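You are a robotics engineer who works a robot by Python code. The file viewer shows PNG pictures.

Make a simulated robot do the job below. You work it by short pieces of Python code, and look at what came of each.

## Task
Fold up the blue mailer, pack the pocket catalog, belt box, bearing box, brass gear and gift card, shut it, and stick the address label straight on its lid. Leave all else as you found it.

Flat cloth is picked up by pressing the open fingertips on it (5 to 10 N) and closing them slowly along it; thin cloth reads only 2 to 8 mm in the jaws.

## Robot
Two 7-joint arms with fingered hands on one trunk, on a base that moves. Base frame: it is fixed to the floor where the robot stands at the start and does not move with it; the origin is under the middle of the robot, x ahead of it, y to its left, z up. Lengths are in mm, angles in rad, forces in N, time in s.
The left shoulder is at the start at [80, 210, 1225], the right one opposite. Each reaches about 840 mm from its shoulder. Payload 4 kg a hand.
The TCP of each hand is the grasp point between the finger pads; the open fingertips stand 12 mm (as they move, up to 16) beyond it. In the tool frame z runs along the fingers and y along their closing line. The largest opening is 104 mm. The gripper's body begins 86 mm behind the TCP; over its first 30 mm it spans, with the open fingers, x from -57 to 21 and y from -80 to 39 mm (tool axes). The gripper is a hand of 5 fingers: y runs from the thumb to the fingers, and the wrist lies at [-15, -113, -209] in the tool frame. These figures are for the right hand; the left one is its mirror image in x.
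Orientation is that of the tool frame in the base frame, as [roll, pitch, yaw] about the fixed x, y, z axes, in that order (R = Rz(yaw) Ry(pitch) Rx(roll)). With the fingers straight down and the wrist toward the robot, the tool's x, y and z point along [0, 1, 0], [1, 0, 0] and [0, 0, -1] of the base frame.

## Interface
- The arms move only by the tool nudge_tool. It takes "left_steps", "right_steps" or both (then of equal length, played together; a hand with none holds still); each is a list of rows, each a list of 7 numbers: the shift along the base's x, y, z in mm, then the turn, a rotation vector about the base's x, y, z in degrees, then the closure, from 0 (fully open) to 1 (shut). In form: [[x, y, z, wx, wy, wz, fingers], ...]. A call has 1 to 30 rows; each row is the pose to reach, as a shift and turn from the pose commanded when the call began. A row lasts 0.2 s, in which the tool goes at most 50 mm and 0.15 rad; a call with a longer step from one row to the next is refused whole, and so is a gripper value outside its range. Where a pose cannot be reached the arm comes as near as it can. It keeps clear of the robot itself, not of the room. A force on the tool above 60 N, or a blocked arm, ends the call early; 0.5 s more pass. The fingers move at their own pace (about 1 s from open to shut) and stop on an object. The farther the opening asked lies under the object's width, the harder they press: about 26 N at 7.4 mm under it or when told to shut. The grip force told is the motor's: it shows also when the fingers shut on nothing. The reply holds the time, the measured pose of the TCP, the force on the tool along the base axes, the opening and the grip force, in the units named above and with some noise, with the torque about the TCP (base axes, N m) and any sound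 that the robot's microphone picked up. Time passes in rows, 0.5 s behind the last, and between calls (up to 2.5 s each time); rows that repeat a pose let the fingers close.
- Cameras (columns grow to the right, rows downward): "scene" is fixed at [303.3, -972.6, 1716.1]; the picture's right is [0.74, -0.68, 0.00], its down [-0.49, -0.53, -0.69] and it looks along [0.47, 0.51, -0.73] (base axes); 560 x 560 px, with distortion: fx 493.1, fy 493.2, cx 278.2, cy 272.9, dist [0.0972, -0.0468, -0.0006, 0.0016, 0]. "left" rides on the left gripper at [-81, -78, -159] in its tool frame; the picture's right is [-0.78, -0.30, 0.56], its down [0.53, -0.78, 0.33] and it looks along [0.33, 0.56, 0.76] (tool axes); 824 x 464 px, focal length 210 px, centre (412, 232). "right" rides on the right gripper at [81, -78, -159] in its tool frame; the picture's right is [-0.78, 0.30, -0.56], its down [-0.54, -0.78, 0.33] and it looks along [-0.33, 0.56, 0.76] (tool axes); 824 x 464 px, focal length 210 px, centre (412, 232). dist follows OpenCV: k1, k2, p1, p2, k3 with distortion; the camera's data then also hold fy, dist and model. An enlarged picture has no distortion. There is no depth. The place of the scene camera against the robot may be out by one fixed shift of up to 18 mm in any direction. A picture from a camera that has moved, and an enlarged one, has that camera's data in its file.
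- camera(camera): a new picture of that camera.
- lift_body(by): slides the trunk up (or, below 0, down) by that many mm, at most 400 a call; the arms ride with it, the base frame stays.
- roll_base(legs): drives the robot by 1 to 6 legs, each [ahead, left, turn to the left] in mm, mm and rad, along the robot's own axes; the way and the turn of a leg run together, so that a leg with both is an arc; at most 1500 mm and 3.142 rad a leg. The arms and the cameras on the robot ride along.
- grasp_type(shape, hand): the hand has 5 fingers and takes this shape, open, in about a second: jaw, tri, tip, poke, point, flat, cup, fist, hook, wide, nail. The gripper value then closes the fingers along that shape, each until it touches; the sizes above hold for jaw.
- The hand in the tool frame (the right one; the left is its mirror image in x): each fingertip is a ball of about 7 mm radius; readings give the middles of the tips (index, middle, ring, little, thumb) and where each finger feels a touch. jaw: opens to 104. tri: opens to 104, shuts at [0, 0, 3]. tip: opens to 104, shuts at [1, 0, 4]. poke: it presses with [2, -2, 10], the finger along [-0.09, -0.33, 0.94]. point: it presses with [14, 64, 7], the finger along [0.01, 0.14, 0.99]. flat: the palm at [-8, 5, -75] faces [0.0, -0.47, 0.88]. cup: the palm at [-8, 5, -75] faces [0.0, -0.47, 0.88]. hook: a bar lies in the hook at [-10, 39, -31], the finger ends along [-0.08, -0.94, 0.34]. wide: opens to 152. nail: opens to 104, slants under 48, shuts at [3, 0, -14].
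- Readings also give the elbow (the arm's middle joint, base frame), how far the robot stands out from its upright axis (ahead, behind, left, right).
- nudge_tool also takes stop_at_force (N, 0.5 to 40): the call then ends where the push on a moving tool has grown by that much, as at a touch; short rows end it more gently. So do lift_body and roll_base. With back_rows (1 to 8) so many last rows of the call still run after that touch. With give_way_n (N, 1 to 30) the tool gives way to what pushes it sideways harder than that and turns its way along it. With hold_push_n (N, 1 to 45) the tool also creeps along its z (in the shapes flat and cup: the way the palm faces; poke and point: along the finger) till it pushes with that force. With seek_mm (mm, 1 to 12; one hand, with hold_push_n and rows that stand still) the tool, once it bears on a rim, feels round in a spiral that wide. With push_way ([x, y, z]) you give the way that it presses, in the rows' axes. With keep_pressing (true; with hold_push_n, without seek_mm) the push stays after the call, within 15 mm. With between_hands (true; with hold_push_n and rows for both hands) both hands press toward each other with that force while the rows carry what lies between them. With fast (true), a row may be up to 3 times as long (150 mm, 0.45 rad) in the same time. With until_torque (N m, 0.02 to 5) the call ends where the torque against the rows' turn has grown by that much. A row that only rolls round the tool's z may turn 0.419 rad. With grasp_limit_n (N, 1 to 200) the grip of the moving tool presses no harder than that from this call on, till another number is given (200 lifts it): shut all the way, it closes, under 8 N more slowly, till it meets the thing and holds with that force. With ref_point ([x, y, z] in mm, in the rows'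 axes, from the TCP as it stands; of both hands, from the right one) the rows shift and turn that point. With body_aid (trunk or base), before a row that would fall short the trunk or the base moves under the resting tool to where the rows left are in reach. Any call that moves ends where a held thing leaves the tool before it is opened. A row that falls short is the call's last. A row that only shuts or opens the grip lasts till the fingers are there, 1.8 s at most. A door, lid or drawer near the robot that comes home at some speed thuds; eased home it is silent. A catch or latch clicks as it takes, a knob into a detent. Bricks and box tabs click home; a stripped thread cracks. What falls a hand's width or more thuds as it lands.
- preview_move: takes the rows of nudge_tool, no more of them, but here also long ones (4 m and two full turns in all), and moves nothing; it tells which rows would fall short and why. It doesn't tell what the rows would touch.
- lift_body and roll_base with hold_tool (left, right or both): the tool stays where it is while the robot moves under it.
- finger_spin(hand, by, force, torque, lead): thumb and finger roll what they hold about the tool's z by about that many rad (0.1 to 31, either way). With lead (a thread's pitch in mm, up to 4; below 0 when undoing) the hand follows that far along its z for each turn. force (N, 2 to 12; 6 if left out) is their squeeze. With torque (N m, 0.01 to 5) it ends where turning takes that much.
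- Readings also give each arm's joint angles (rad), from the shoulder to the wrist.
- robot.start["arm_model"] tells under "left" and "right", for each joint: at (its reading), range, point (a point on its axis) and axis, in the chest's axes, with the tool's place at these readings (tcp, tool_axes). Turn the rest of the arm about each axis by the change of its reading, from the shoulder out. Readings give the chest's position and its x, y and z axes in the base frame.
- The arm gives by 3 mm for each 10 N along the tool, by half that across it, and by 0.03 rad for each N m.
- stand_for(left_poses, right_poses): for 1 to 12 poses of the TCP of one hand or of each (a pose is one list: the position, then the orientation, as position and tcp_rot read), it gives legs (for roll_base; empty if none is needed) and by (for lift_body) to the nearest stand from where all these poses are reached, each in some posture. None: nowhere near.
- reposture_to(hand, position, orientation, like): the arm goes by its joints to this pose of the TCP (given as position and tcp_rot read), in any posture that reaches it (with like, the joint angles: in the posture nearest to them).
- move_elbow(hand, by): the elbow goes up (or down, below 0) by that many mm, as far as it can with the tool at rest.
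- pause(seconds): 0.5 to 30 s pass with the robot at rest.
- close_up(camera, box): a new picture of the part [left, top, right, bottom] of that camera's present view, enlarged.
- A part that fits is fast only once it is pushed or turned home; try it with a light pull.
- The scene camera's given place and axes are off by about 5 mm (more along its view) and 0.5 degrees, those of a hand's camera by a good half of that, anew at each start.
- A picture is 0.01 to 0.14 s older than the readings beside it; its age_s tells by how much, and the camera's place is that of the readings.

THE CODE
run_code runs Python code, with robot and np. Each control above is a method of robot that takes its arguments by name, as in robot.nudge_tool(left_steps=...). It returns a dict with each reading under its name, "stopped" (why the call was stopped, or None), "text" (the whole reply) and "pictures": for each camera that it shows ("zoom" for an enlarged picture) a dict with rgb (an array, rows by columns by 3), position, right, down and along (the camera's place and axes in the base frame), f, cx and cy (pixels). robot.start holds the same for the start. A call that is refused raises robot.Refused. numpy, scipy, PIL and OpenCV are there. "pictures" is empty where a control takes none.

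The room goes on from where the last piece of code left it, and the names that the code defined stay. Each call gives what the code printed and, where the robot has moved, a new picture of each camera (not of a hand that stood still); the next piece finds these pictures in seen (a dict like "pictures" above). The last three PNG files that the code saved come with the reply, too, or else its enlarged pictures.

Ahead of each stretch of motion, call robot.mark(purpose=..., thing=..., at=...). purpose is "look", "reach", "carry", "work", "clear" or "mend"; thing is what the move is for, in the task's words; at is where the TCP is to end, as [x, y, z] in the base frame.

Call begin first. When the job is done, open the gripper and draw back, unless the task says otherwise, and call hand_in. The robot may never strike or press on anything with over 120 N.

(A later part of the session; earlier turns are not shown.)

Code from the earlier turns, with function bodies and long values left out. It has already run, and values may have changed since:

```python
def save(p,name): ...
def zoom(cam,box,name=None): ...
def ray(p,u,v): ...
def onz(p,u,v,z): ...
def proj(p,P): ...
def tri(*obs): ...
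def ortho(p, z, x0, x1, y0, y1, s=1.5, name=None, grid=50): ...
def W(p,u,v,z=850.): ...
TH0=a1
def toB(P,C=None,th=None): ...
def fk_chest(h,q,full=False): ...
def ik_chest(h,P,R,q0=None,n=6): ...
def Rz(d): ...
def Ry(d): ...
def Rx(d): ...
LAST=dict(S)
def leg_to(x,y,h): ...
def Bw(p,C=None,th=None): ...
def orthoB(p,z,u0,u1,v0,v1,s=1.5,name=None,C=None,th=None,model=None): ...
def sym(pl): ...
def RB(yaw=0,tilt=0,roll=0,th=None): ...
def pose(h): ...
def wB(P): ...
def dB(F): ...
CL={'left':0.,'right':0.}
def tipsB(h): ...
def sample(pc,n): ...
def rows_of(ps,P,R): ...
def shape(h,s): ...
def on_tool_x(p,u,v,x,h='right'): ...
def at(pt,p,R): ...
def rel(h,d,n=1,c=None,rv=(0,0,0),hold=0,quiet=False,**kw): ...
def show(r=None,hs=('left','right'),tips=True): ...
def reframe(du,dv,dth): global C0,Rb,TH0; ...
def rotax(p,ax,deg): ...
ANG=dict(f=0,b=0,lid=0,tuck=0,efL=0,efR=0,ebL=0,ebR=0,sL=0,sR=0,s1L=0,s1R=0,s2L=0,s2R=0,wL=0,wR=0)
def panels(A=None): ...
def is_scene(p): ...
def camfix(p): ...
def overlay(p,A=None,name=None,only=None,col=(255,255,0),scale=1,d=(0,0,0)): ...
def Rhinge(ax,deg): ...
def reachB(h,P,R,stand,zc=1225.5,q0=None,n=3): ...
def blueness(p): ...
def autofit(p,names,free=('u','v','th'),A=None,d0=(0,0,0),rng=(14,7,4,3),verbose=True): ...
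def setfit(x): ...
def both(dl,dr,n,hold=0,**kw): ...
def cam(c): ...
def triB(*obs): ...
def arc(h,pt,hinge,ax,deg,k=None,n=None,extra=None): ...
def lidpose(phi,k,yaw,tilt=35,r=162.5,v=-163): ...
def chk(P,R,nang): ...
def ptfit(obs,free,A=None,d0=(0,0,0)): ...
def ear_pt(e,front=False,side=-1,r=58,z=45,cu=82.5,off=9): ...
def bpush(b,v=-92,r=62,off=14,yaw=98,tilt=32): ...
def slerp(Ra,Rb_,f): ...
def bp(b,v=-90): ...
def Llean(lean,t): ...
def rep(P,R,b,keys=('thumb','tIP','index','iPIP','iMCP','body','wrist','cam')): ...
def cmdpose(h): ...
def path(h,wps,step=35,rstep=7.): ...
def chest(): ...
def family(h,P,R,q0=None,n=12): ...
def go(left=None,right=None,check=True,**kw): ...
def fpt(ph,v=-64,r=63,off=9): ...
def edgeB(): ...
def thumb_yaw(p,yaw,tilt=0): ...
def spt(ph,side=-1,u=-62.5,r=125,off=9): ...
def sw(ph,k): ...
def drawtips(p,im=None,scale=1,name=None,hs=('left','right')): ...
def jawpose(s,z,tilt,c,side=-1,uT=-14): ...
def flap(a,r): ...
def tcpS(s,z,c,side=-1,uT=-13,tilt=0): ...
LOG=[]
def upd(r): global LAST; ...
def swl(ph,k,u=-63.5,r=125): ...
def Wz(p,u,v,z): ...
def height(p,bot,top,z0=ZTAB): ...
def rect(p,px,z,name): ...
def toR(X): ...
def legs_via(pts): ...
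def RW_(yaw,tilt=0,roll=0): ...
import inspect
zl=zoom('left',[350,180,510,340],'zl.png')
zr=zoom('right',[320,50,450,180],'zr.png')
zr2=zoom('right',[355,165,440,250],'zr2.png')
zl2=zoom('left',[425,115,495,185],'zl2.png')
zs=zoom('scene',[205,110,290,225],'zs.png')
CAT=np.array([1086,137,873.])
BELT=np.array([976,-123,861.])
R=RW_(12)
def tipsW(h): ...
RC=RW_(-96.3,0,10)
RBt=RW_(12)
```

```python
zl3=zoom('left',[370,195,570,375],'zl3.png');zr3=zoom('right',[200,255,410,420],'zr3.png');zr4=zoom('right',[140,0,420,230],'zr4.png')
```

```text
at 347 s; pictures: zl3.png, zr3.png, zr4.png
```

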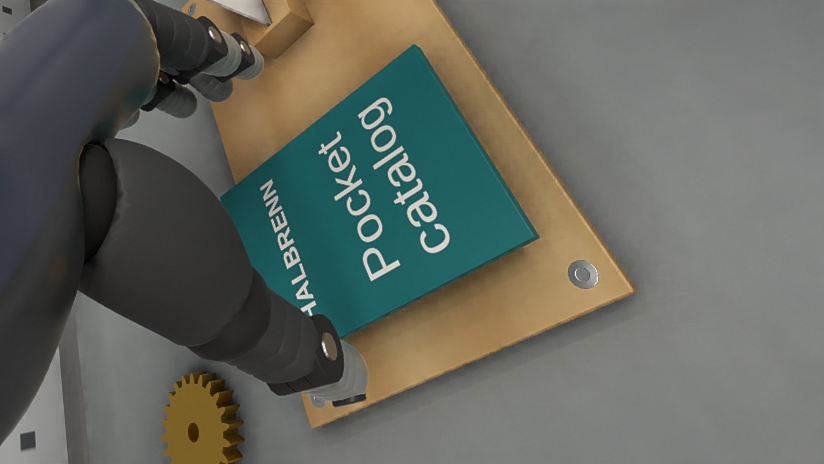

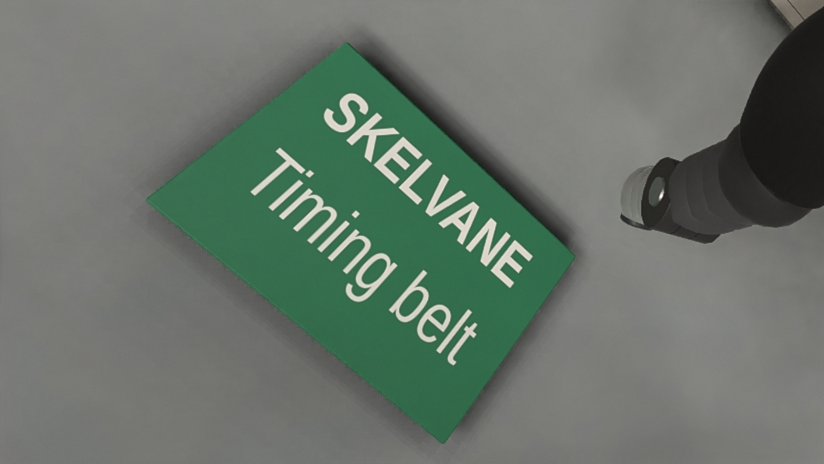

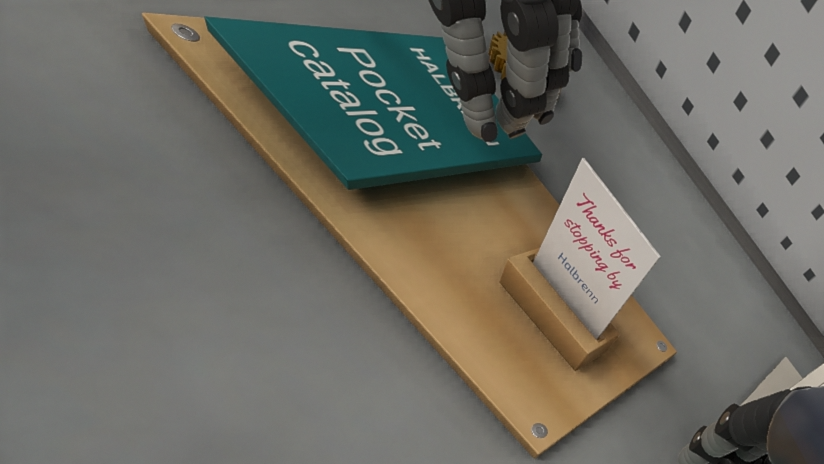

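```python
print('cat NR',tri((zl3,413,44),(zl,444,214)),tri((zl3,413,44),(zr4,347,181)))
print('cat NL',tri((zl3,534,237),(zr4,206,17)))
print('cat FR',tri((zl3,221,198),(zr4,541,154)))
for z in (872,875): print(z,onz(zl3,413,44,z),onz(zl3,534,237,z),onz(zl3,221,198,z))
print('plate NL',tri((zl3,633,291),(zl,472,415)),onz(zl3,633,291,856.5),tri((zl3,633,291),(zr4,142,13)))
for z in (861,863):
    Q=np.array([onz(zr3,*q,z) for q in [(147,200),(348,43),(575,256),(444,443)]]);print(z,Q.round(1).tolist(),np.linalg.norm(Q-np.roll(Q,1,0),axis=1).round(1),Q.mean(0))
for a,b in zip([(147,200),(348,43),(444,443)],[(267,148),(368,82),(456,375)]): print(tri((zr3,*a),(zr2,*b)))
print('gear',onz(zl3,194,432,861),tri((zl3,194,432),(zr,498,123)))
print('card',tri((zr4,660,256),(zl,313,7)),tri((zr4,583,158),(zr,514,195)),tri((zr4,597,337),(zl,377,54)))
```

```text
cat NR (array([1014.83,  100.38,  872.67]), [0.1, 0.1]) (array([1017.26,  100.28,  875.17]), [3.0, 3.0])
cat NL (array([1027.53,  184.76,  874.83]), [4.1, 4.1])
cat FR (array([1142.08,   86.6 ,  874.1 ]), [2.9, 2.9])
872 [1014.99   99.9   872.  ] [1024.25  185.77  872.  ] [1140.19   87.27  872.  ]
875 [1014.43  101.87  875.  ] [1023.55  186.41  875.  ] [1137.67   89.45  875.  ]
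plate NL (array([1014.98,  209.57,  851.55]), [0.8, 0.8]) [1013.94  210.73  856.5 ] (array([1017.78,  209.29,  857.07]), [4.1, 4.1])
861 [[865.4, -36.9, 861.0], [919.8, -41.7, 861.0], [911.3, -140.5, 861.0], [856.9, -135.9, 861.0]] [99.4 54.6 99.2 54.5] [888.33 -88.73 861.  ]
863 [[865.5, -37.1, 863.0], [919.4, -41.8, 863.0], [911.0, -139.7, 863.0], [857.2, -135.2, 863.0]] [98.5 54.1 98.2 54. ] [888.26 -88.43 863.  ]
(array([880.  , -74.55, 940.68]), [30.8, 30.8])
(array([914.77, -72.7 , 941.96]), [26.9, 26.9])
(array([ 879.33, -144.62,  938.02]), [38.3, 38.3])
gear [1220.71  170.27  861.  ] (array([1231.63,  167.55,  856.59]), [3.7, 3.7])
card (array([1064.18,  -25.31,  943.62]), [2.1, 2.1]) (array([1082.01,   32.43,  938.54]), [0.4, 0.4]) (array([1059.84,  -24.6 ,  877.35]), [2.8, 2.8])
at 347 s; pictures: none, as the robot has not moved
```

```python
zl4=zoom('left',[375,15,535,115],'zl4.png')
ps=cam('scene');zs2=zoom('scene',[170,120,330,290],'zs2.png')
print(LOG[-1])
print(proj(zl4,[[865.4,-36.9,861],[919.8,-41.7,861],[911.3,-140.5,861],[856.9,-135.9,861]]).round(0))
```

```text
t: 347.3
left_position: [1078.3, 136.8, 922.0]
left_tcp_rot: [-3.14, -0.175, -0.109]
left_wrist_force: [0.0, -0.2, -0.3]
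left_ft_torque: [-0.01, -0.02, 0.02]
left_finger_gap: 98.2
left_grip_force: 0.1
left_shape: jaw
left_fingertips: [[-5.7, 57.6, 3.2], [10.8, 59.1, 3.4], [28.4, 59.2, -0.2], [43.0, 57.1, -19.4], [0.0, -59.1, 2.1]]
left_joint angles: [0.438, 1.162, -0.792, 0.682, 1.358, -1.487, -1.592]
left_elbow: [775.0, 307.3, 1090.8]
right_position: [974.0, -120.8, 910.1]
right_tcp_rot: [-3.14, 0.002, 1.778]
right_wrist_force: [0.4, 0.0, 0.3]
right_ft_torque: [0.04, -0.01, 0.0]
right_finger_gap: 83.2
right_grip_force: 0.0
right_shape: jaw
right_fingertips: [[5.7, 49.3, 4.3], [-10.9, 48.4, 4.0], [-28.1, 50.2, 1.4], [-42.4, 47.9, -15.9], [-0.1, -49.7, 3.2]]
right_joint angles: [0.546, 1.346, -1.695, 1.539, 0.855, -0.981, 0.883]
right_elbow: [698.7, -408.1, 1158.5]
left joints allow a turn about the tool's z of: [0.349, -3.84]
right joints allow a turn about the tool's z of: [2.443, -2.094]
trunk travel left (down, up): [-593.0, 247.0]
robot x, y, heading: [419.6, 9.1, -0.114]
stands out: [688.0, 270.0, 410.0, 442.0]
chest position: [424.3, 6.4, 1220.1]
chest axes: [[0.9937, -0.1117, -0.0036], [0.1117, 0.9937, -0.0003], [0.0037, -0.0001, 1.0]]
[[649. 180.]
 [484. 368.]
 [348. 255.]
 [472.  92.]]
at 347 s; pictures: zl4.png, zs2.png
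```

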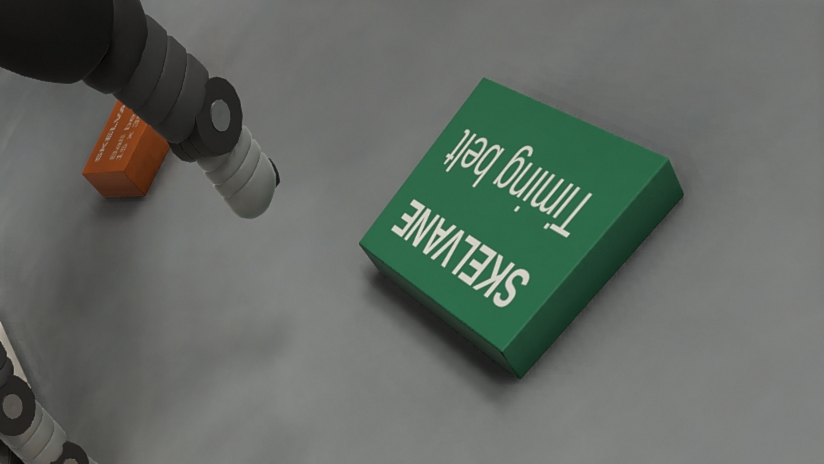

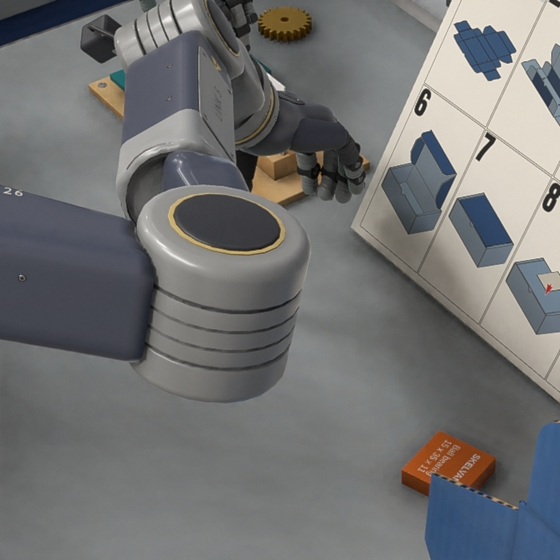

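```python
Q=np.array([onz(zl4,*q,862) for q in [(668,158),(502,352),(359,244),(484,78)]]);print(Q.round(1),Q.mean(0))
for a,b in zip([(668,158),(502,352),(359,244),(484,78)],[(147,200),(348,43),(575,256),(444,443)]): print(tri((zl4,*a),(zr3,*b)))
CAT=np.array([1085,137,873.]);BELT=np.array([887,-88.5,862.]);RBt=RW_(-5)
robot.mark(purpose='reach',thing='pocket catalog and belt box',at=[1085,137,872])
r=go(left=[(CAT+[0,0,-1.5],RC,0.)],right=[(BELT+[8,-3,42],RBt,0.2),(BELT+[0,0,12],RBt,0.25)],step=25,tips=False)
print(tipsW('left').round(1),tipsW('right').round(1))
```

```text
[[ 860.1  -35.2  862. ]
 [ 914.5  -38.6  862. ]
 [ 907.3 -137.   862. ]
 [ 853.  -133.   862. ]] [883.74 -85.94 862.  ]
(array([862.82, -35.95, 861.86]), [2.8, 2.8])
(array([916.9 , -40.74, 861.52]), [2.9, 2.9])
(array([ 909.02, -139.22,  861.75]), [2.3, 2.3])
(array([ 854.81, -134.95,  861.41]), [2.3, 2.3])
t 349.3 stopped:  {}
left B [369.9 840.2  22.7] F [ 1.   0.3 -0.2] gap 98.2 grip 0.1 q [0.394, 1.127, -0.782, 0.559, 1.347, -1.412, -1.702] elb [ 54. 982. 223.]
right B [187.5 604.5  23.8] F [-1.   0.6 -0.4] gap 79.0 grip 0.0 q [0.487, 1.206, -1.794, 1.798, 0.51, -1.335, 1.471] elb [ 15. 300. 262.]
[[1071.5   79.6  869.5]
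 [1087.6   76.3  872.2]
 [1104.1   74.4  878.8]
 [1115.3   75.3  900.3]
 [1089.6  195.   871.7]] [[ 935.1  -87.3  871.2]
 [ 932.8 -103.6  871.3]
 [ 932.5 -119.7  873.9]
 [ 930.8 -134.2  888.9]
 [ 841.1  -84.9  871.8]]
at 349 s; pictures: scene, right, left
```

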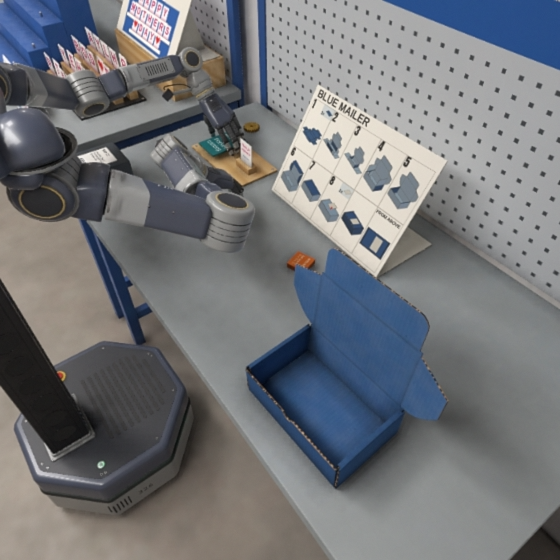

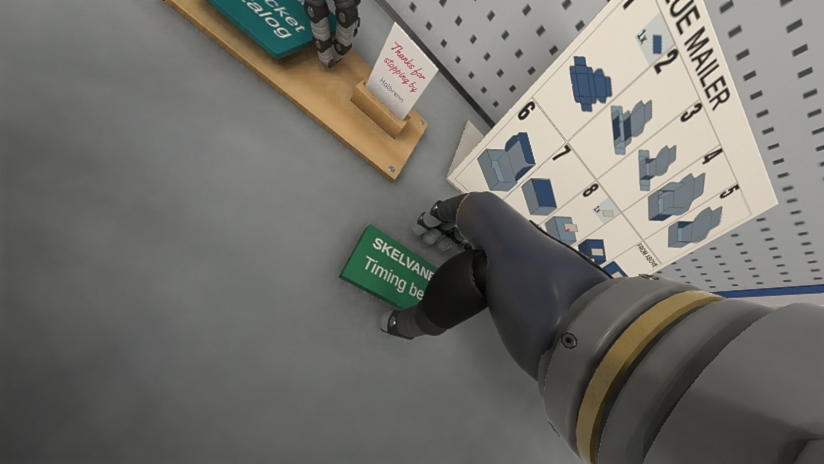

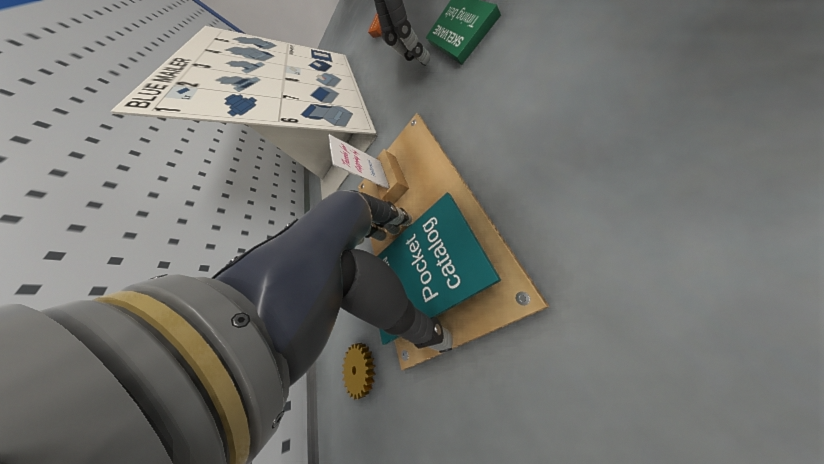

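```python
r=rel('right',[0,0,-13],n=4,stop_at_force=2.0)
print(tipsW('right').round(1))
z1=zoom('right',[220,0,400,100],'z1.png');z2=zoom('left',[360,180,520,370],'z2.png')
```

```text
t 350.6 stopped:  {}
right B [185.7 603.   10.3] F [0.1 0.2 0.1] gap 79.0 grip 0.0 q [0.489, 1.19, -1.831, 1.775, 0.482, -1.304, 1.489] elb [ 10. 297. 261.]
   tips [[232.9, 607.3, 6.7], [231.5, 590.9, 6.8], [232.1, 574.8, 9.4], [231.2, 560.2, 24.4], [138.9, 604.6, 7.3]]
[[ 933.2  -88.7  857.7]
 [ 930.9 -105.   857.8]
 [ 930.6 -121.1  860.4]
 [ 928.9 -135.6  875.4]
 [ 839.2  -86.3  858.3]]
at 351 s; pictures: scene, right, z1.png, z2.png
```

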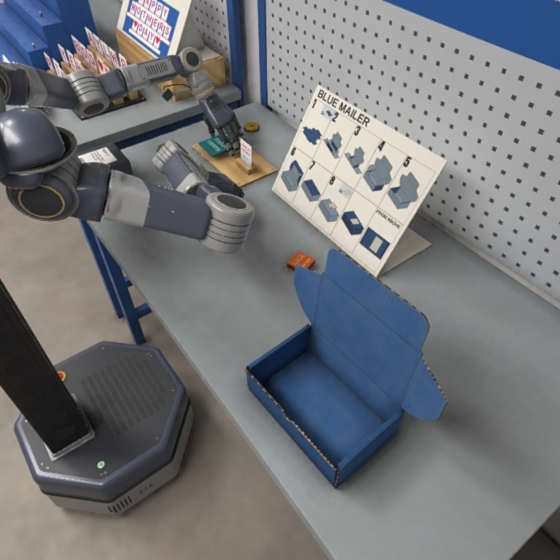

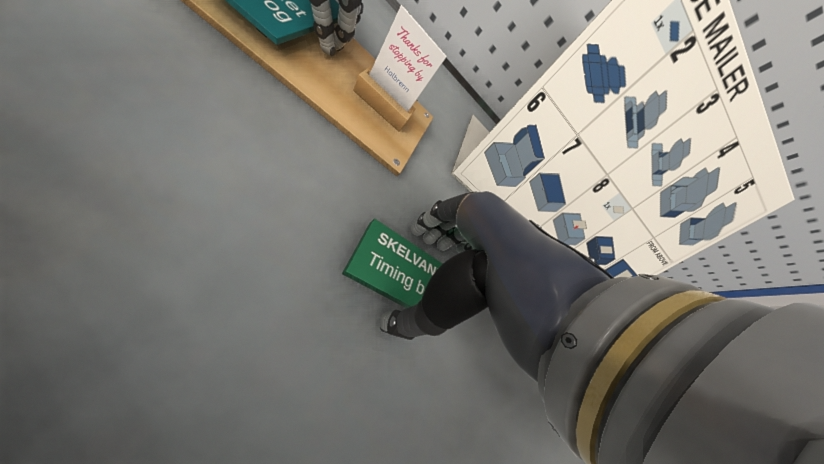

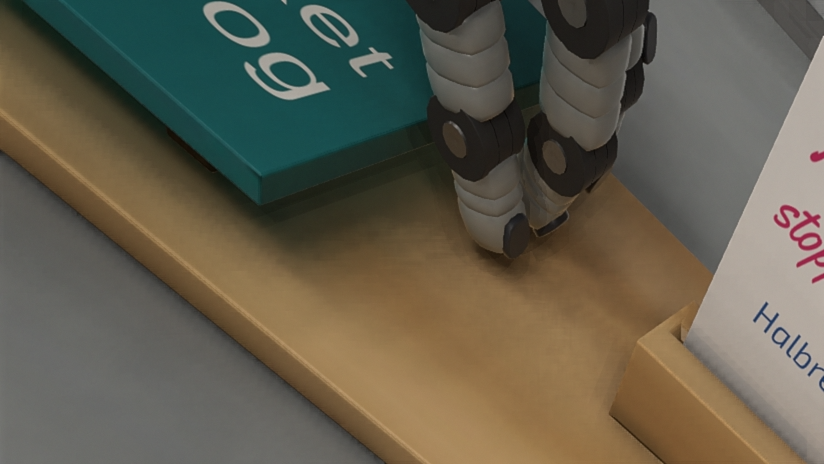

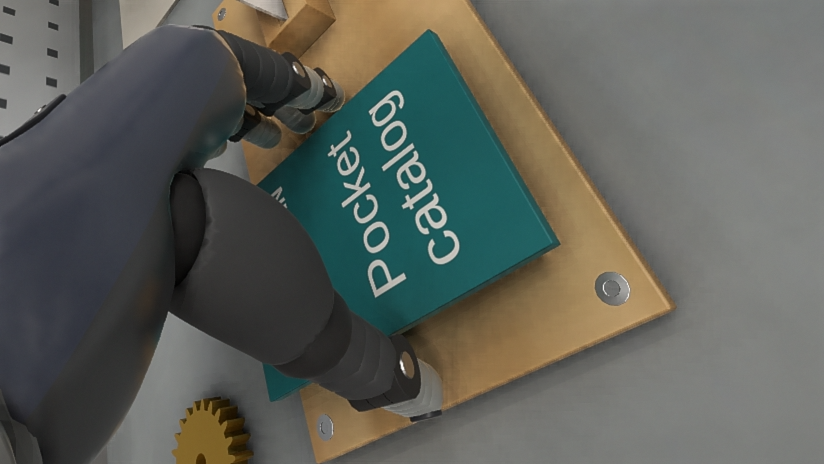

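```python
def rows_to(h,P,R,c): return rows_of([(P,R,c)],*cmdpose(h))[0]
r=upd(robot.nudge_tool(left_steps=[[-1,0,-1.5,0,0,0,0.05],[-1,0,-1.5,0,0,0,0.15]]+[[-1,0,-1.5,0,0,0,0.4]]*4,
   right_steps=[[0,0,0.5,0,0,0,0.35],[0,0,0.5,0,0,0,0.45]]+[[0,0,0.5,0,0,0,0.7]]*4,grasp_limit_n=14))
CL['left']=0.4;CL['right']=0.7
show(r,tips=False);print(tipsW('left').round(1),tipsW('right').round(1));print([l for l in r['text'].split('\n') if 'touch' in l or 'feel' in l])
```

```text
t 352.9 stopped:  {'left_mean force': [-0.32, -0.42, 0.18], 'left_touch': [[-7.4, 45.5, -3.1], [10.9, 44.4, 2.6], [28.6, 43.4, -0.1], None, [-0.4, -40.6, -3.3]], 'right_mean force': [0.1, -0.06, 0.13], 'right_touch': [[5.0, 28.9, 4.0], [-10.3, 28.4, 4.3], [-27.9, 28.3, -0.4], None, [0.5, -26.2, 3.5]]}
left B [369.1 840.1  19.2] F [-0.7 -0.5  0.3] gap 85.8 grip 14.0 q [0.393, 1.122, -0.782, 0.555, 1.346, -1.408, -1.705] elb [ 53. 981. 225.]
right B [185.6 602.9  10.2] F [ 0.3 -0.5 -0.9] gap 48.9 grip 13.6 q [0.489, 1.19, -1.831, 1.775, 0.482, -1.304, 1.489] elb [ 10. 297. 261.]
[[1071.9   88.6  864.3]
 [1088.4   86.4  868.3]
 [1104.2   84.9  873.8]
 [1115.2   85.8  890.7]
 [1088.3  182.3  866.2]] [[ 920.   -87.2  857.5]
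 [ 918.7 -104.7  857.7]
 [ 917.5 -120.8  860.9]
 [ 911.8 -135.   873.1]
 [ 854.3  -87.1  857.8]]
['left_touch: [[-7.4, 45.5, -3.1], [10.9, 44.4, 2.6], [28.6, 43.4, -0.1], -, [-0.4, -40.6, -3.3]]', 'right_touch: [[5.0, 28.9, 4.0], [-10.3, 28.4, 4.3], [-27.9, 28.3, -0.4], -, [0.5, -26.2, 3.5]]']
at 353 s; pictures: scene, right, left
```

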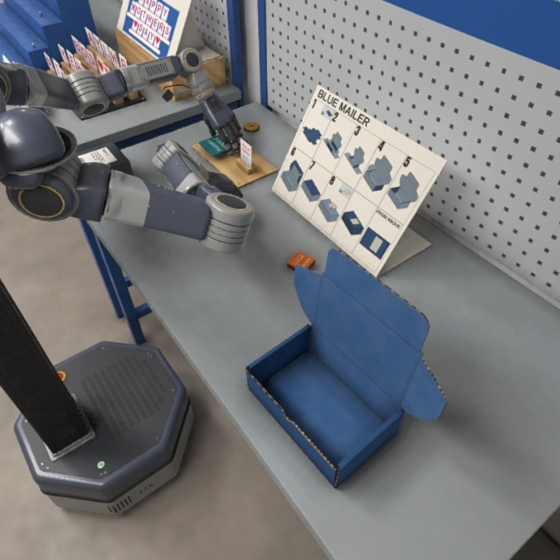

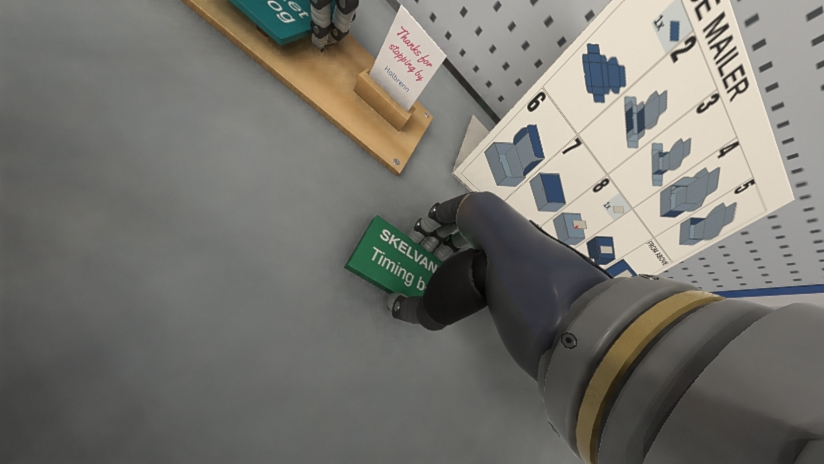

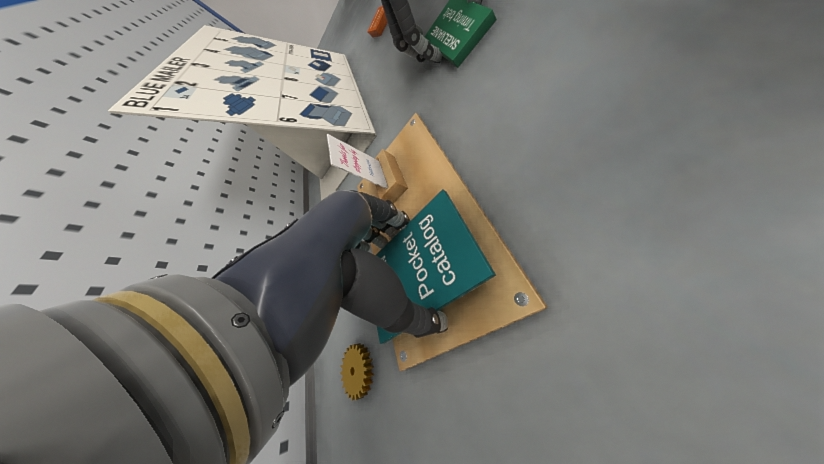

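```python
# record grasp geometry
pl=cam('left');pr=cam('right')
z1=zoom('left',[360,180,520,370],'z1.png');z2=zoom('right',[330,195,470,335],'z2.png')
```

```text
at 353 s; pictures: z1.png, z2.png
```

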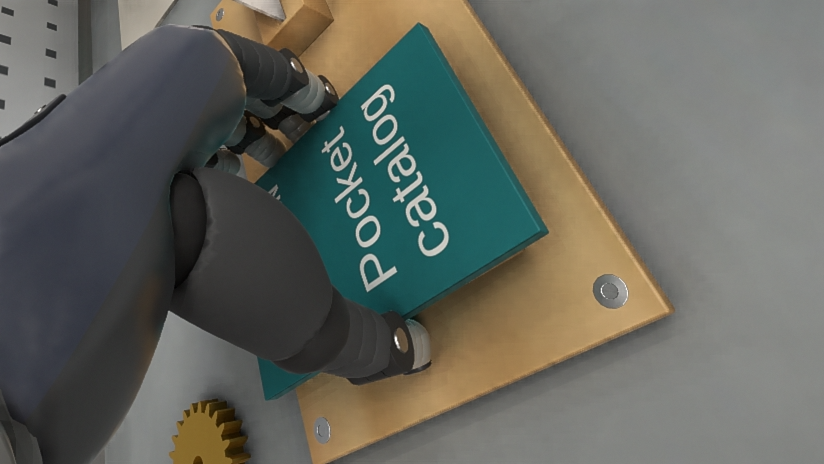

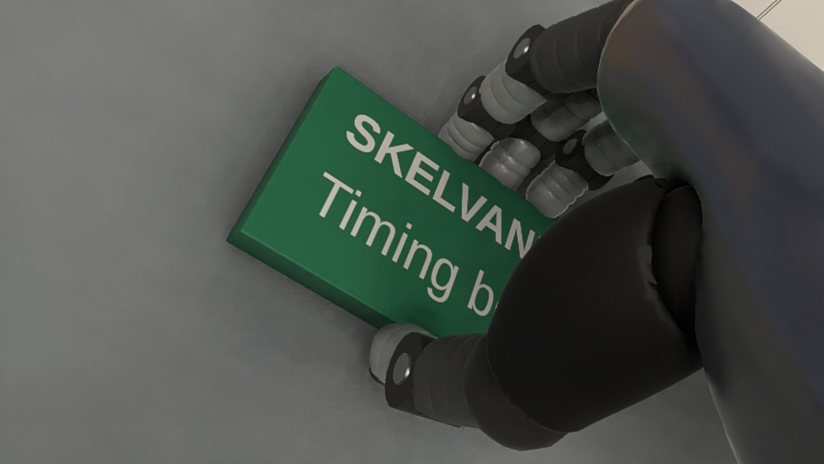

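```python
def intool(h,Q):
    P,R=pose(h);return (np.array(Q)-P)@R
Qc=np.array([onz(z1,*q,873) for q in [(418,24),(544,231),(265,399)]]);print(Qc.round(1),(Qc[0]+Qc[2])/2-pose('left')[0]);CATT=intool('left',Qc)
Qb=np.array([onz(z2,*q,861.6) for q in [(238,231),(337,65)]]);print(Qb.round(1),intool('right',Qb).round(1))
for st in [(-505,0),(-480,0)]:
    print(reachB('left',Bw([5,37,6]),RB(-90,0,10),st,1215,LAST['left_joint angles']),reachB('right',Bw([5,37,19]),RB(90),st,1215,LAST['right_joint angles']))
STAND=Bw([-505,0,0])[:2];print(STAND,TH0)
def now_from(stand,P,R):
    x0,y0,h0=LAST['robot x, y, heading'];x1,y1,h1=stand
    Rr=Rz(np.degrees(h0-h1));return Rr@(np.array(P)-[x1,y1,0])+[x0,y0,0],Rr@R
ST=(STAND[0],STAND[1],TH0)
PLc,RLc=now_from(ST,Bw([-10,45,140]),RB(-90,0,10));PRc,RRc=now_from(ST,Bw([-40,-200,150]),RB(60))
print(PLc,PRc)
Pl,Rl=pose('left');Pr,Rr_=pose('right')
WL=[(Pl+[0,0,20],None,None,10),(Pl+[-25,0,110],None,None),(PLc,RLc,None)];WR=[(Pr+[0,0,20],None,None,10),(Pr+[0,-30,90],RW_(8),None),(PRc,RRc,None)]
go(left=WL,right=WR,preview=True)
```

```text
[[1017.7   94.6  873. ]
 [1024.9  180.8  873. ]
 [1152.3  169.1  873. ]] [ 3.01 -4.45  2.8 ]
[[868.7 -36.9 861.6]
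 [923.  -43.7 861.6]] [[ 52.1 -21.4  -0.3]
 [ 49.7  33.4  -0.1]]
(np.float64(0.0), array([ 0.54,  0.88, -1.24,  1.35,  1.26, -1.17, -1.04]), array([-243.,  343.,  168.])) (np.float64(0.0), array([ 0.28,  1.38, -1.81,  1.12,  2.05, -0.83, -0.98]), array([-150., -309.,  314.]))
(np.float64(0.0), array([ 0.61,  0.86, -1.32,  1.46,  1.24, -1.16, -0.98]), array([-231.,  355.,  165.])) (np.float64(0.0), array([ 0.32,  1.4 , -1.84,  1.24,  2.01, -0.78, -0.9 ]), array([-129., -322.,  319.]))
[ 163.07 -654.56] -0.054946634633931374
[916.61  -2.5  991.  ] [ 858.93 -242.5  1001.  ]
preview n=11: every row is in reach
at 353 s; pictures: scene
```

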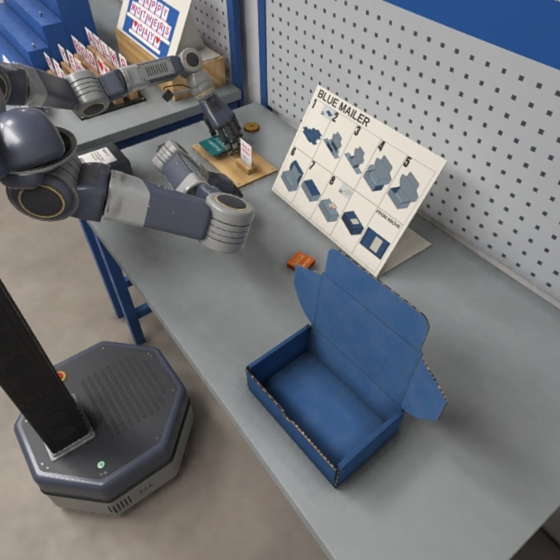

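```python
robot.mark(purpose='carry',thing='pocket catalog and belt box',at=[float(x) for x in Bw([5,37,6])])
r=go(left=WL,right=WR,step=30,tips=False)
print([l for l in r['text'].split('\n') if 'touch' in l or 'feel' in l])
```

```text
t 356.4 stopped:  {'left_touch': [[-7.0, 43.3, -2.3], [10.6, 44.2, 2.1], [27.1, 44.2, -0.6], None, [-0.4, -41.2, -3.6]], 'right_touch': [[5.8, 29.3, 4.1], [-10.5, 28.8, 4.4], [-27.4, 29.1, -0.6], None, [0.5, -25.7, 2.4]]}
left B [212.  692.6 139.8] F [-0.2 -0.7 -0.3] gap 86.2 grip 14.2 q [0.469, 0.965, -0.915, 1.569, 1.244, -1.538, -0.845] elb [ 20. 991. 185.]
right B [168.8 449.4 149.9] F [ 0.5  0.9 -0.1] gap 48.9 grip 14.0 q [1.148, 1.473, -1.515, 1.756, 1.78, -1.063, -0.508] elb [-131.  175.  336.]
['left_touch: [[-7.0, 43.3, -2.3], [10.6, 44.2, 2.1], [27.1, 44.2, -0.6], -, [-0.4, -41.2, -3.6]]', 'right_touch: [[5.8, 29.3, 4.1], [-10.5, 28.8, 4.4], [-27.4, 29.1, -0.6], -, [0.5, -25.7, 2.4]]']
at 356 s; pictures: scene, right, left
```

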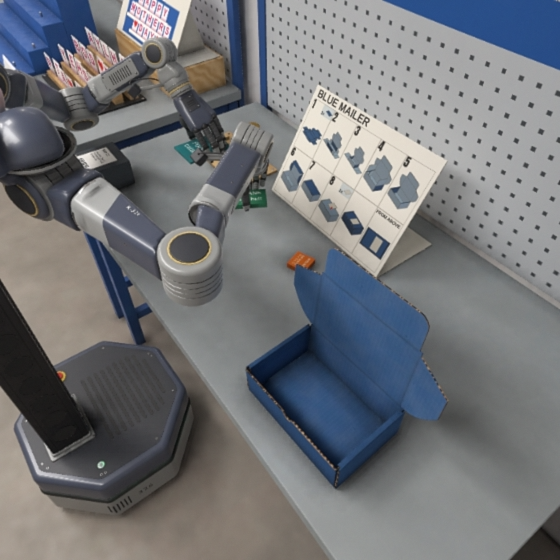

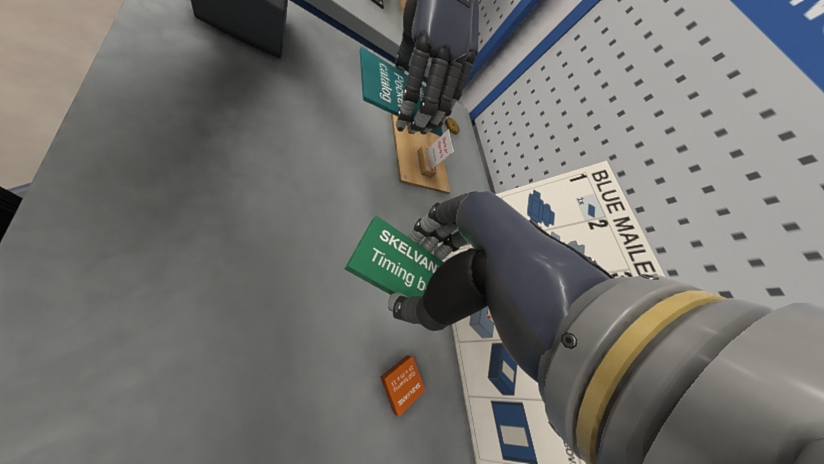

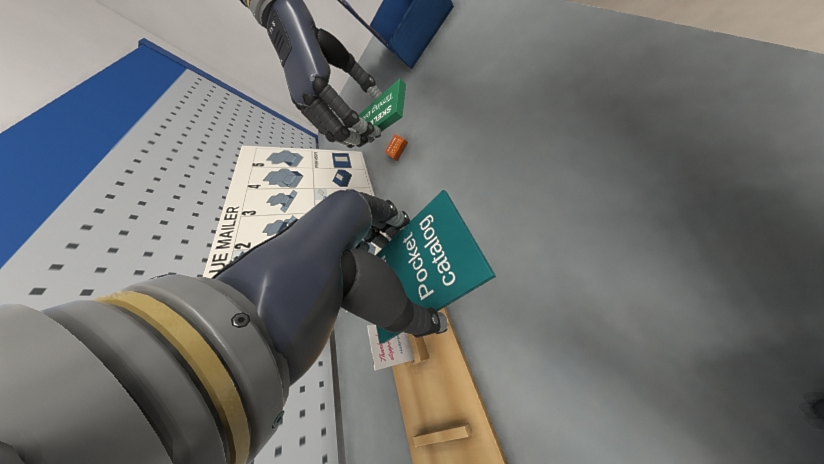

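```python
zb=zoom('right',[360,345,450,425],'zb.png')
v1=Bw([-480,470,0])
r=upd(robot.roll_base(legs=legs_via([(v1[0],v1[1],-0.085),ST])))
show(r,tips=False);print(LAST['robot x, y, heading'])
```

```text
t 361.1 stopped:  {'left_touch': [[-6.9, 43.4, -2.8], [11.1, 44.1, 2.1], [27.3, 42.1, -0.2], None, [0.4, -41.2, -3.2]], 'right_touch': [[5.7, 29.5, 4.6], [-10.9, 28.9, 4.2], [-26.7, 28.5, 0.4], None, [0.2, -25.7, 2.7]]}
left B [-10.4  35.8 139.4] F [-0.2  0.5 -0.7] gap 84.3 grip 14.0 q [0.469, 0.965, -0.915, 1.569, 1.244, -1.538, -0.846] elb [-221.  325.  189.]
right B [ -42.2 -209.   150.4] F [ 0.4  0.1 -0.9] gap 49.1 grip 13.9 q [1.145, 1.473, -1.517, 1.756, 1.778, -1.061, -0.508] elb [-327. -500.  336.]
[157.2, -661.3, -0.065]
at 361 s; pictures: scene, right, left, zb.png
```

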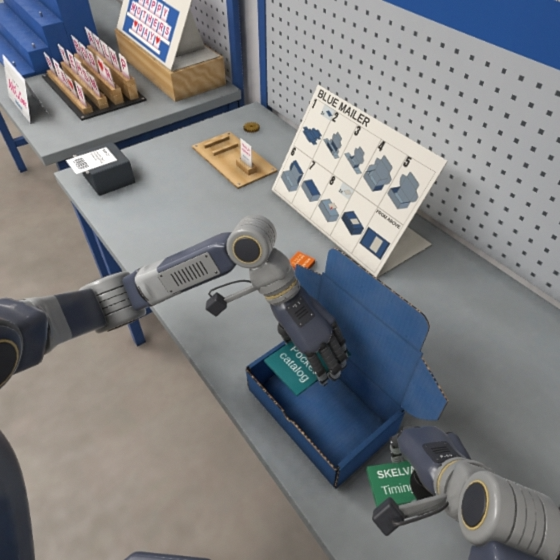

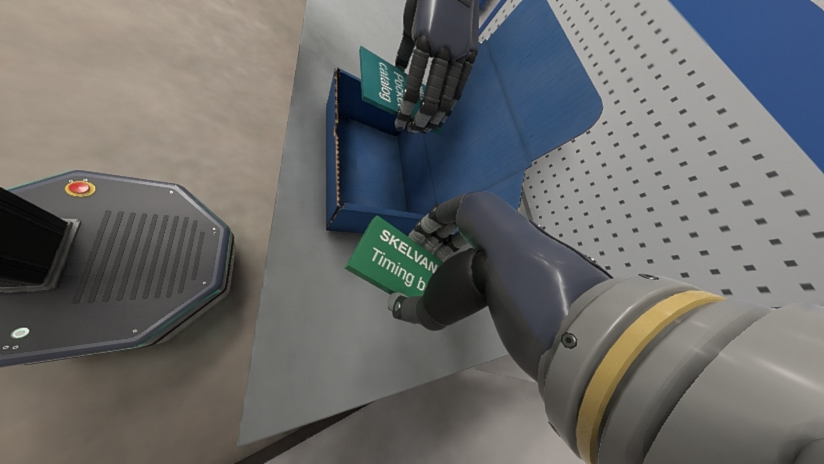

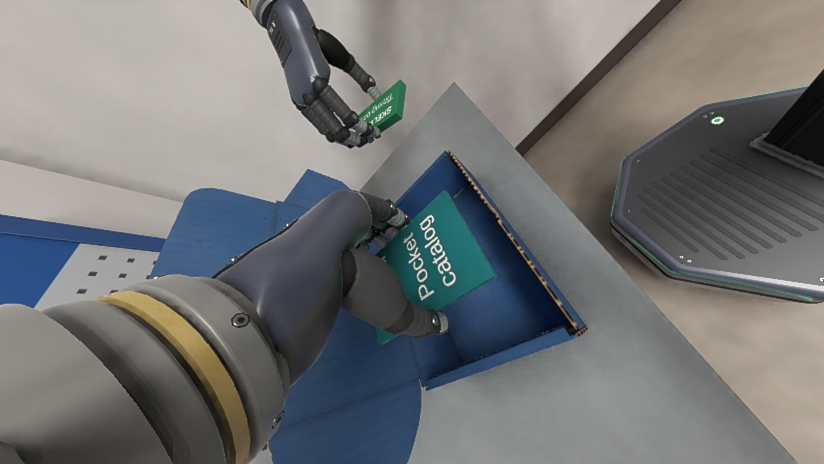

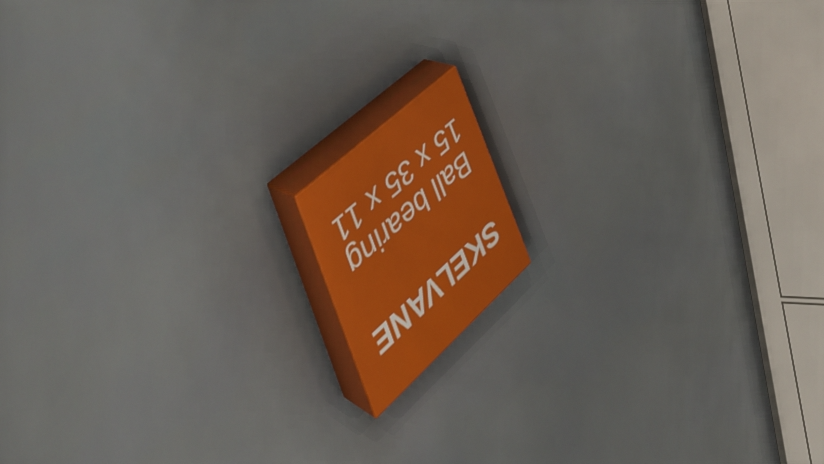

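```python
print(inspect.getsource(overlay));print(ANG)
overlay(seen['left'],ANG,'ol.png',2)
zs=zoom('scene',[235,240,455,495]);overlay(zs,ANG,'os.png',1.5)
Q=np.array([onz(zb,*q,864.5) for q in [(295,196),(456,66),(530,263),(376,418)]]);print(Q.round(1),Q.mean(0),np.linalg.norm(Q-np.roll(Q,1,0),axis=1).round(1),onz(zb,268,185,850.3))
```

```text
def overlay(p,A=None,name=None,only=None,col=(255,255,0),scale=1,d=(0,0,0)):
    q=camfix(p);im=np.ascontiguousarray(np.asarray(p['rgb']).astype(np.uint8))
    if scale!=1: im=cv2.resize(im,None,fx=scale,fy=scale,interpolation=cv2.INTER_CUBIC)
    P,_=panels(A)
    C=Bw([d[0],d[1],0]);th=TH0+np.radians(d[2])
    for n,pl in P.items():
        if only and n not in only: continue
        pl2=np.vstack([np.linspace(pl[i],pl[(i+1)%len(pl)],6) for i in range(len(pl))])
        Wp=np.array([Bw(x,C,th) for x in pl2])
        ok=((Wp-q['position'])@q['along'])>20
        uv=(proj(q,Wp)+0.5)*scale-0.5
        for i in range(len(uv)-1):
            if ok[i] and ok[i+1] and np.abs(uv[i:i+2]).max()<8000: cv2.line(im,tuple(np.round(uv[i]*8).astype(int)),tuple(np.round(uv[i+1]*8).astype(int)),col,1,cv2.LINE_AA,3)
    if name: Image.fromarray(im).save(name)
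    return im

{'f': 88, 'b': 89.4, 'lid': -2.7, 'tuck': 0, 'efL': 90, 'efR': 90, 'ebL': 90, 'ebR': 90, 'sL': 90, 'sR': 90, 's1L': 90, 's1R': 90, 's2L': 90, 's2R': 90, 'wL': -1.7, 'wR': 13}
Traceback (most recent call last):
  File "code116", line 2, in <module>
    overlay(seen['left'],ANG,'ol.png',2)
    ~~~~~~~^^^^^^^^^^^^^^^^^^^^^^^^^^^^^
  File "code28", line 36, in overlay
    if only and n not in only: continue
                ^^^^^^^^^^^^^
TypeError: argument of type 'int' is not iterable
at 361 s; pictures: none, as the robot has not moved
```

```python
pl=cam('left');overlay(pl,ANG,'ol.png',scale=1.6)
zs=zoom('scene',[235,240,455,495]);overlay(zs,ANG,'os.png',scale=1.5)
Q=np.array([onz(zb,*q,864.5) for q in [(295,196),(456,66),(530,263),(376,418)]]);print(Q.round(1),Q.mean(0),np.linalg.norm(Q-np.roll(Q,1,0),axis=1).round(1),onz(zb,268,185,850.3))
i_lab2=zoom('scene',[55,130,145,210],'ilab2.png')
```

```text
[[ 879.1 -363.4  864.5]
 [ 927.8 -353.8  864.5]
 [ 937.  -402.1  864.5]
 [ 888.8 -411.7  864.5]] [ 908.19 -382.74  864.5 ] [49.3 49.7 49.2 49.1] [ 879.17 -363.58  850.3 ]
at 361 s; pictures: ol.png, os.png, ilab2.png
```

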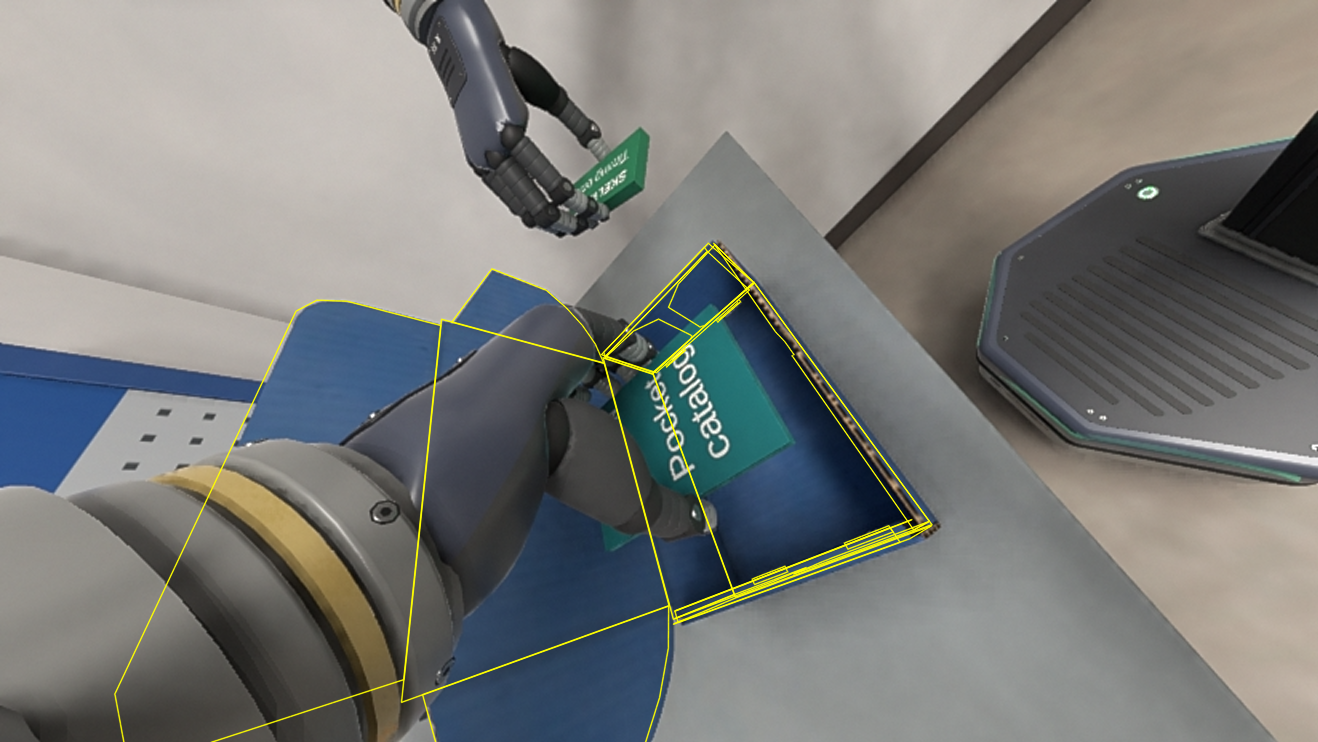

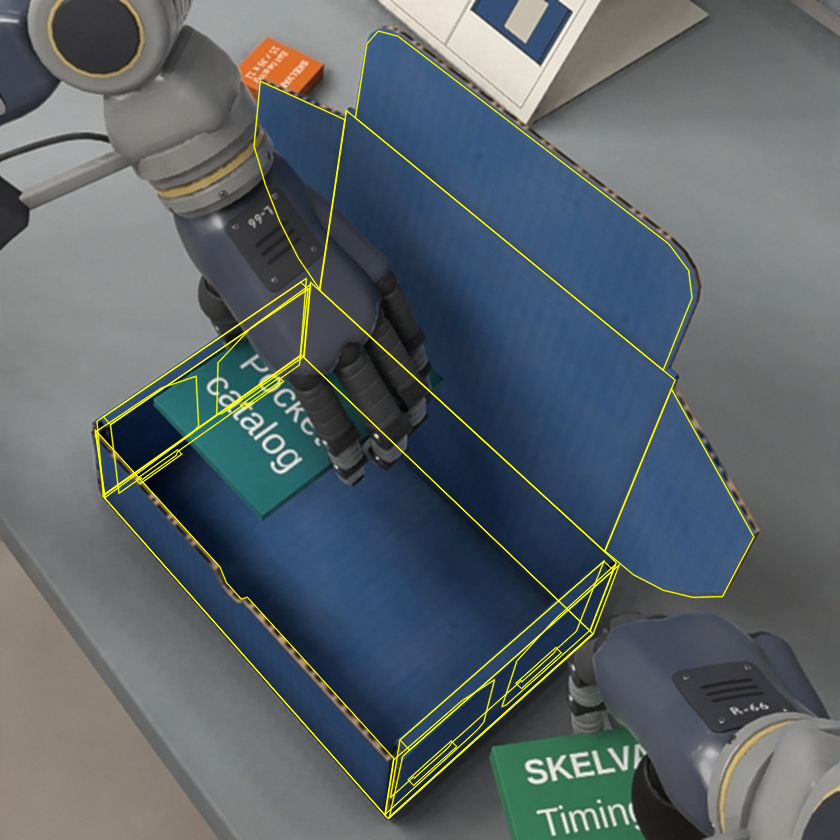

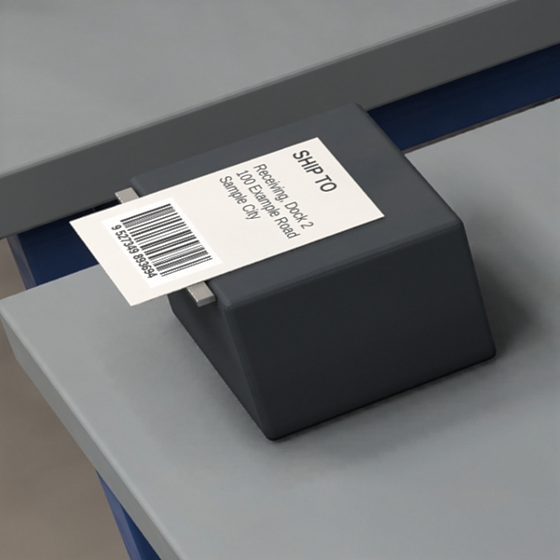

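```python
RCp=RB(-91,0,9)
robot.mark(purpose='carry',thing='pocket catalog',at=[float(x) for x in Bw([3,41,15])])
r=go(left=[(Bw([2,41,100]),RCp,None),(Bw([3,41,26]),RCp,None,25)],step=25,tips=False)
r=rel('left',[0,0,-13],n=3,stop_at_force=1.5)
```

```text
t 362.6 stopped:  {'left_touch': [[-6.8, 42.9, -2.7], [11.2, 43.1, 1.6], [27.4, 42.4, 0.9], None, [-1.6, -41.9, -3.1]], 'right_touch': [[6.1, 29.1, 3.5], [-10.1, 29.9, 4.1], [-27.2, 27.9, -0.1], None, [0.2, -25.5, 3.8]]}
left B [ 2.2 40.8 26.4] F [ 0.5 -0.2  0.3] gap 85.0 grip 13.8 q [0.49, 0.771, -0.99, 1.395, 1.138, -1.377, -1.094] elb [-258.  310.  149.]
t 364.0 stopped: stopped in row 3 (left hand): the force on the tool changed by as much as was asked; the commanded pose now li {'left_touch': [[-7.0, 44.2, -2.4], [10.8, 43.1, 2.1], [28.1, 42.7, 0.5], None, [0.6, -42.5, -2.3]], 'right_touch': [[6.6, 28.4, 3.7], [-9.7, 29.8, 4.4], [-28.0, 28.2, 0.9], None, [0.1, -25.2, 3.4]]}
left B [ 2.3 40.5 13.7] F [ 0.  -0.4 -0.7] gap 85.4 grip 14.2 q [0.497, 0.759, -1.012, 1.374, 1.14, -1.346, -1.117] elb [-260.  311.  142.]
   tips [[-4.4, -6.5, 9.4], [13.2, -8.6, 11.6], [29.6, -7.9, 17.3], [40.6, -7.0, 35.1], [3.8, 86.8, 10.4]]
at 364 s; pictures: scene, left
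```

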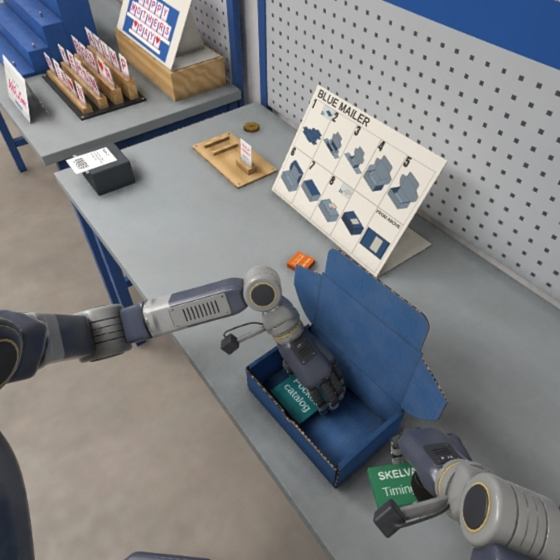

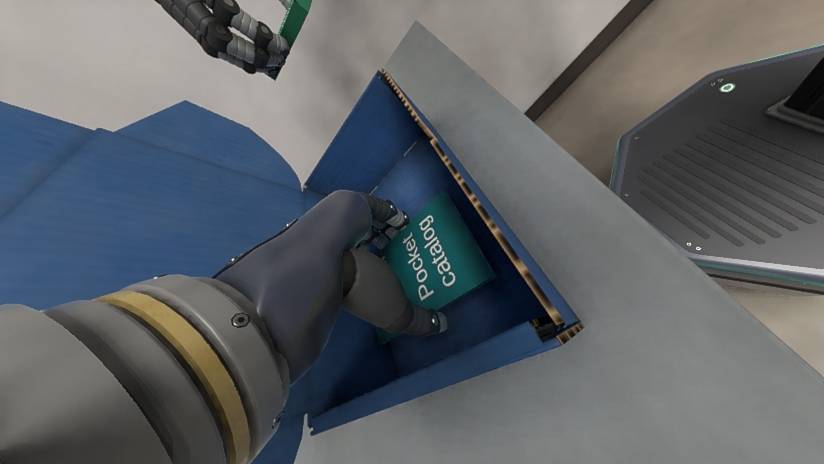

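```python
BEAR=np.array([908.5,-382.5,864.5]);RBe=RW_(11.2)
robot.mark(purpose='clear',thing='pocket catalog',at=[float(x) for x in Bw([0,41,120])])
Pl,Rl=cmdpose('left')
r=upd(robot.nudge_tool(left_steps=[[0,0,0.5,0,0,0,0.03]]*2+[[0,0,12,0,0,0,0.03],[-1,0,45,0,0,0,0.03],[-4,0,80,0,0,0,0.03],[-8,0,110,0,0,0,0.03]]));CL['left']=0.03
show(r,['left'],False)
WL=[(Bw([-25,285,135]),RB(-50),0.25),(Bw([130,310,110]),RB(0),0.3),(BEAR+[0,0,45],RBe,0.3)]
WR=[(Bw([-10,-30,135]),RB(89),None),(Bw([3,34,110]),RB(89),None),(Bw([3,34,40]),RB(89),None,20)]
go(left=WL,right=WR,preview=True)
```

```text
t 366.7 stopped:  {'right_touch': [[6.6, 28.8, 3.4], [-10.3, 27.5, 3.9], [-26.7, 28.4, 0.4], None, [-0.5, -26.8, 3.8]]}
left B [ -5.5  39.3 125.8] F [-0.1  0.2  0.6] gap 101.3 grip 0.0 q [0.459, 0.937, -0.897, 1.522, 1.23, -1.546, -0.901] elb [-222.  321.  182.]
preview n=18: every row is in reach
at 367 s; pictures: scene, left
```

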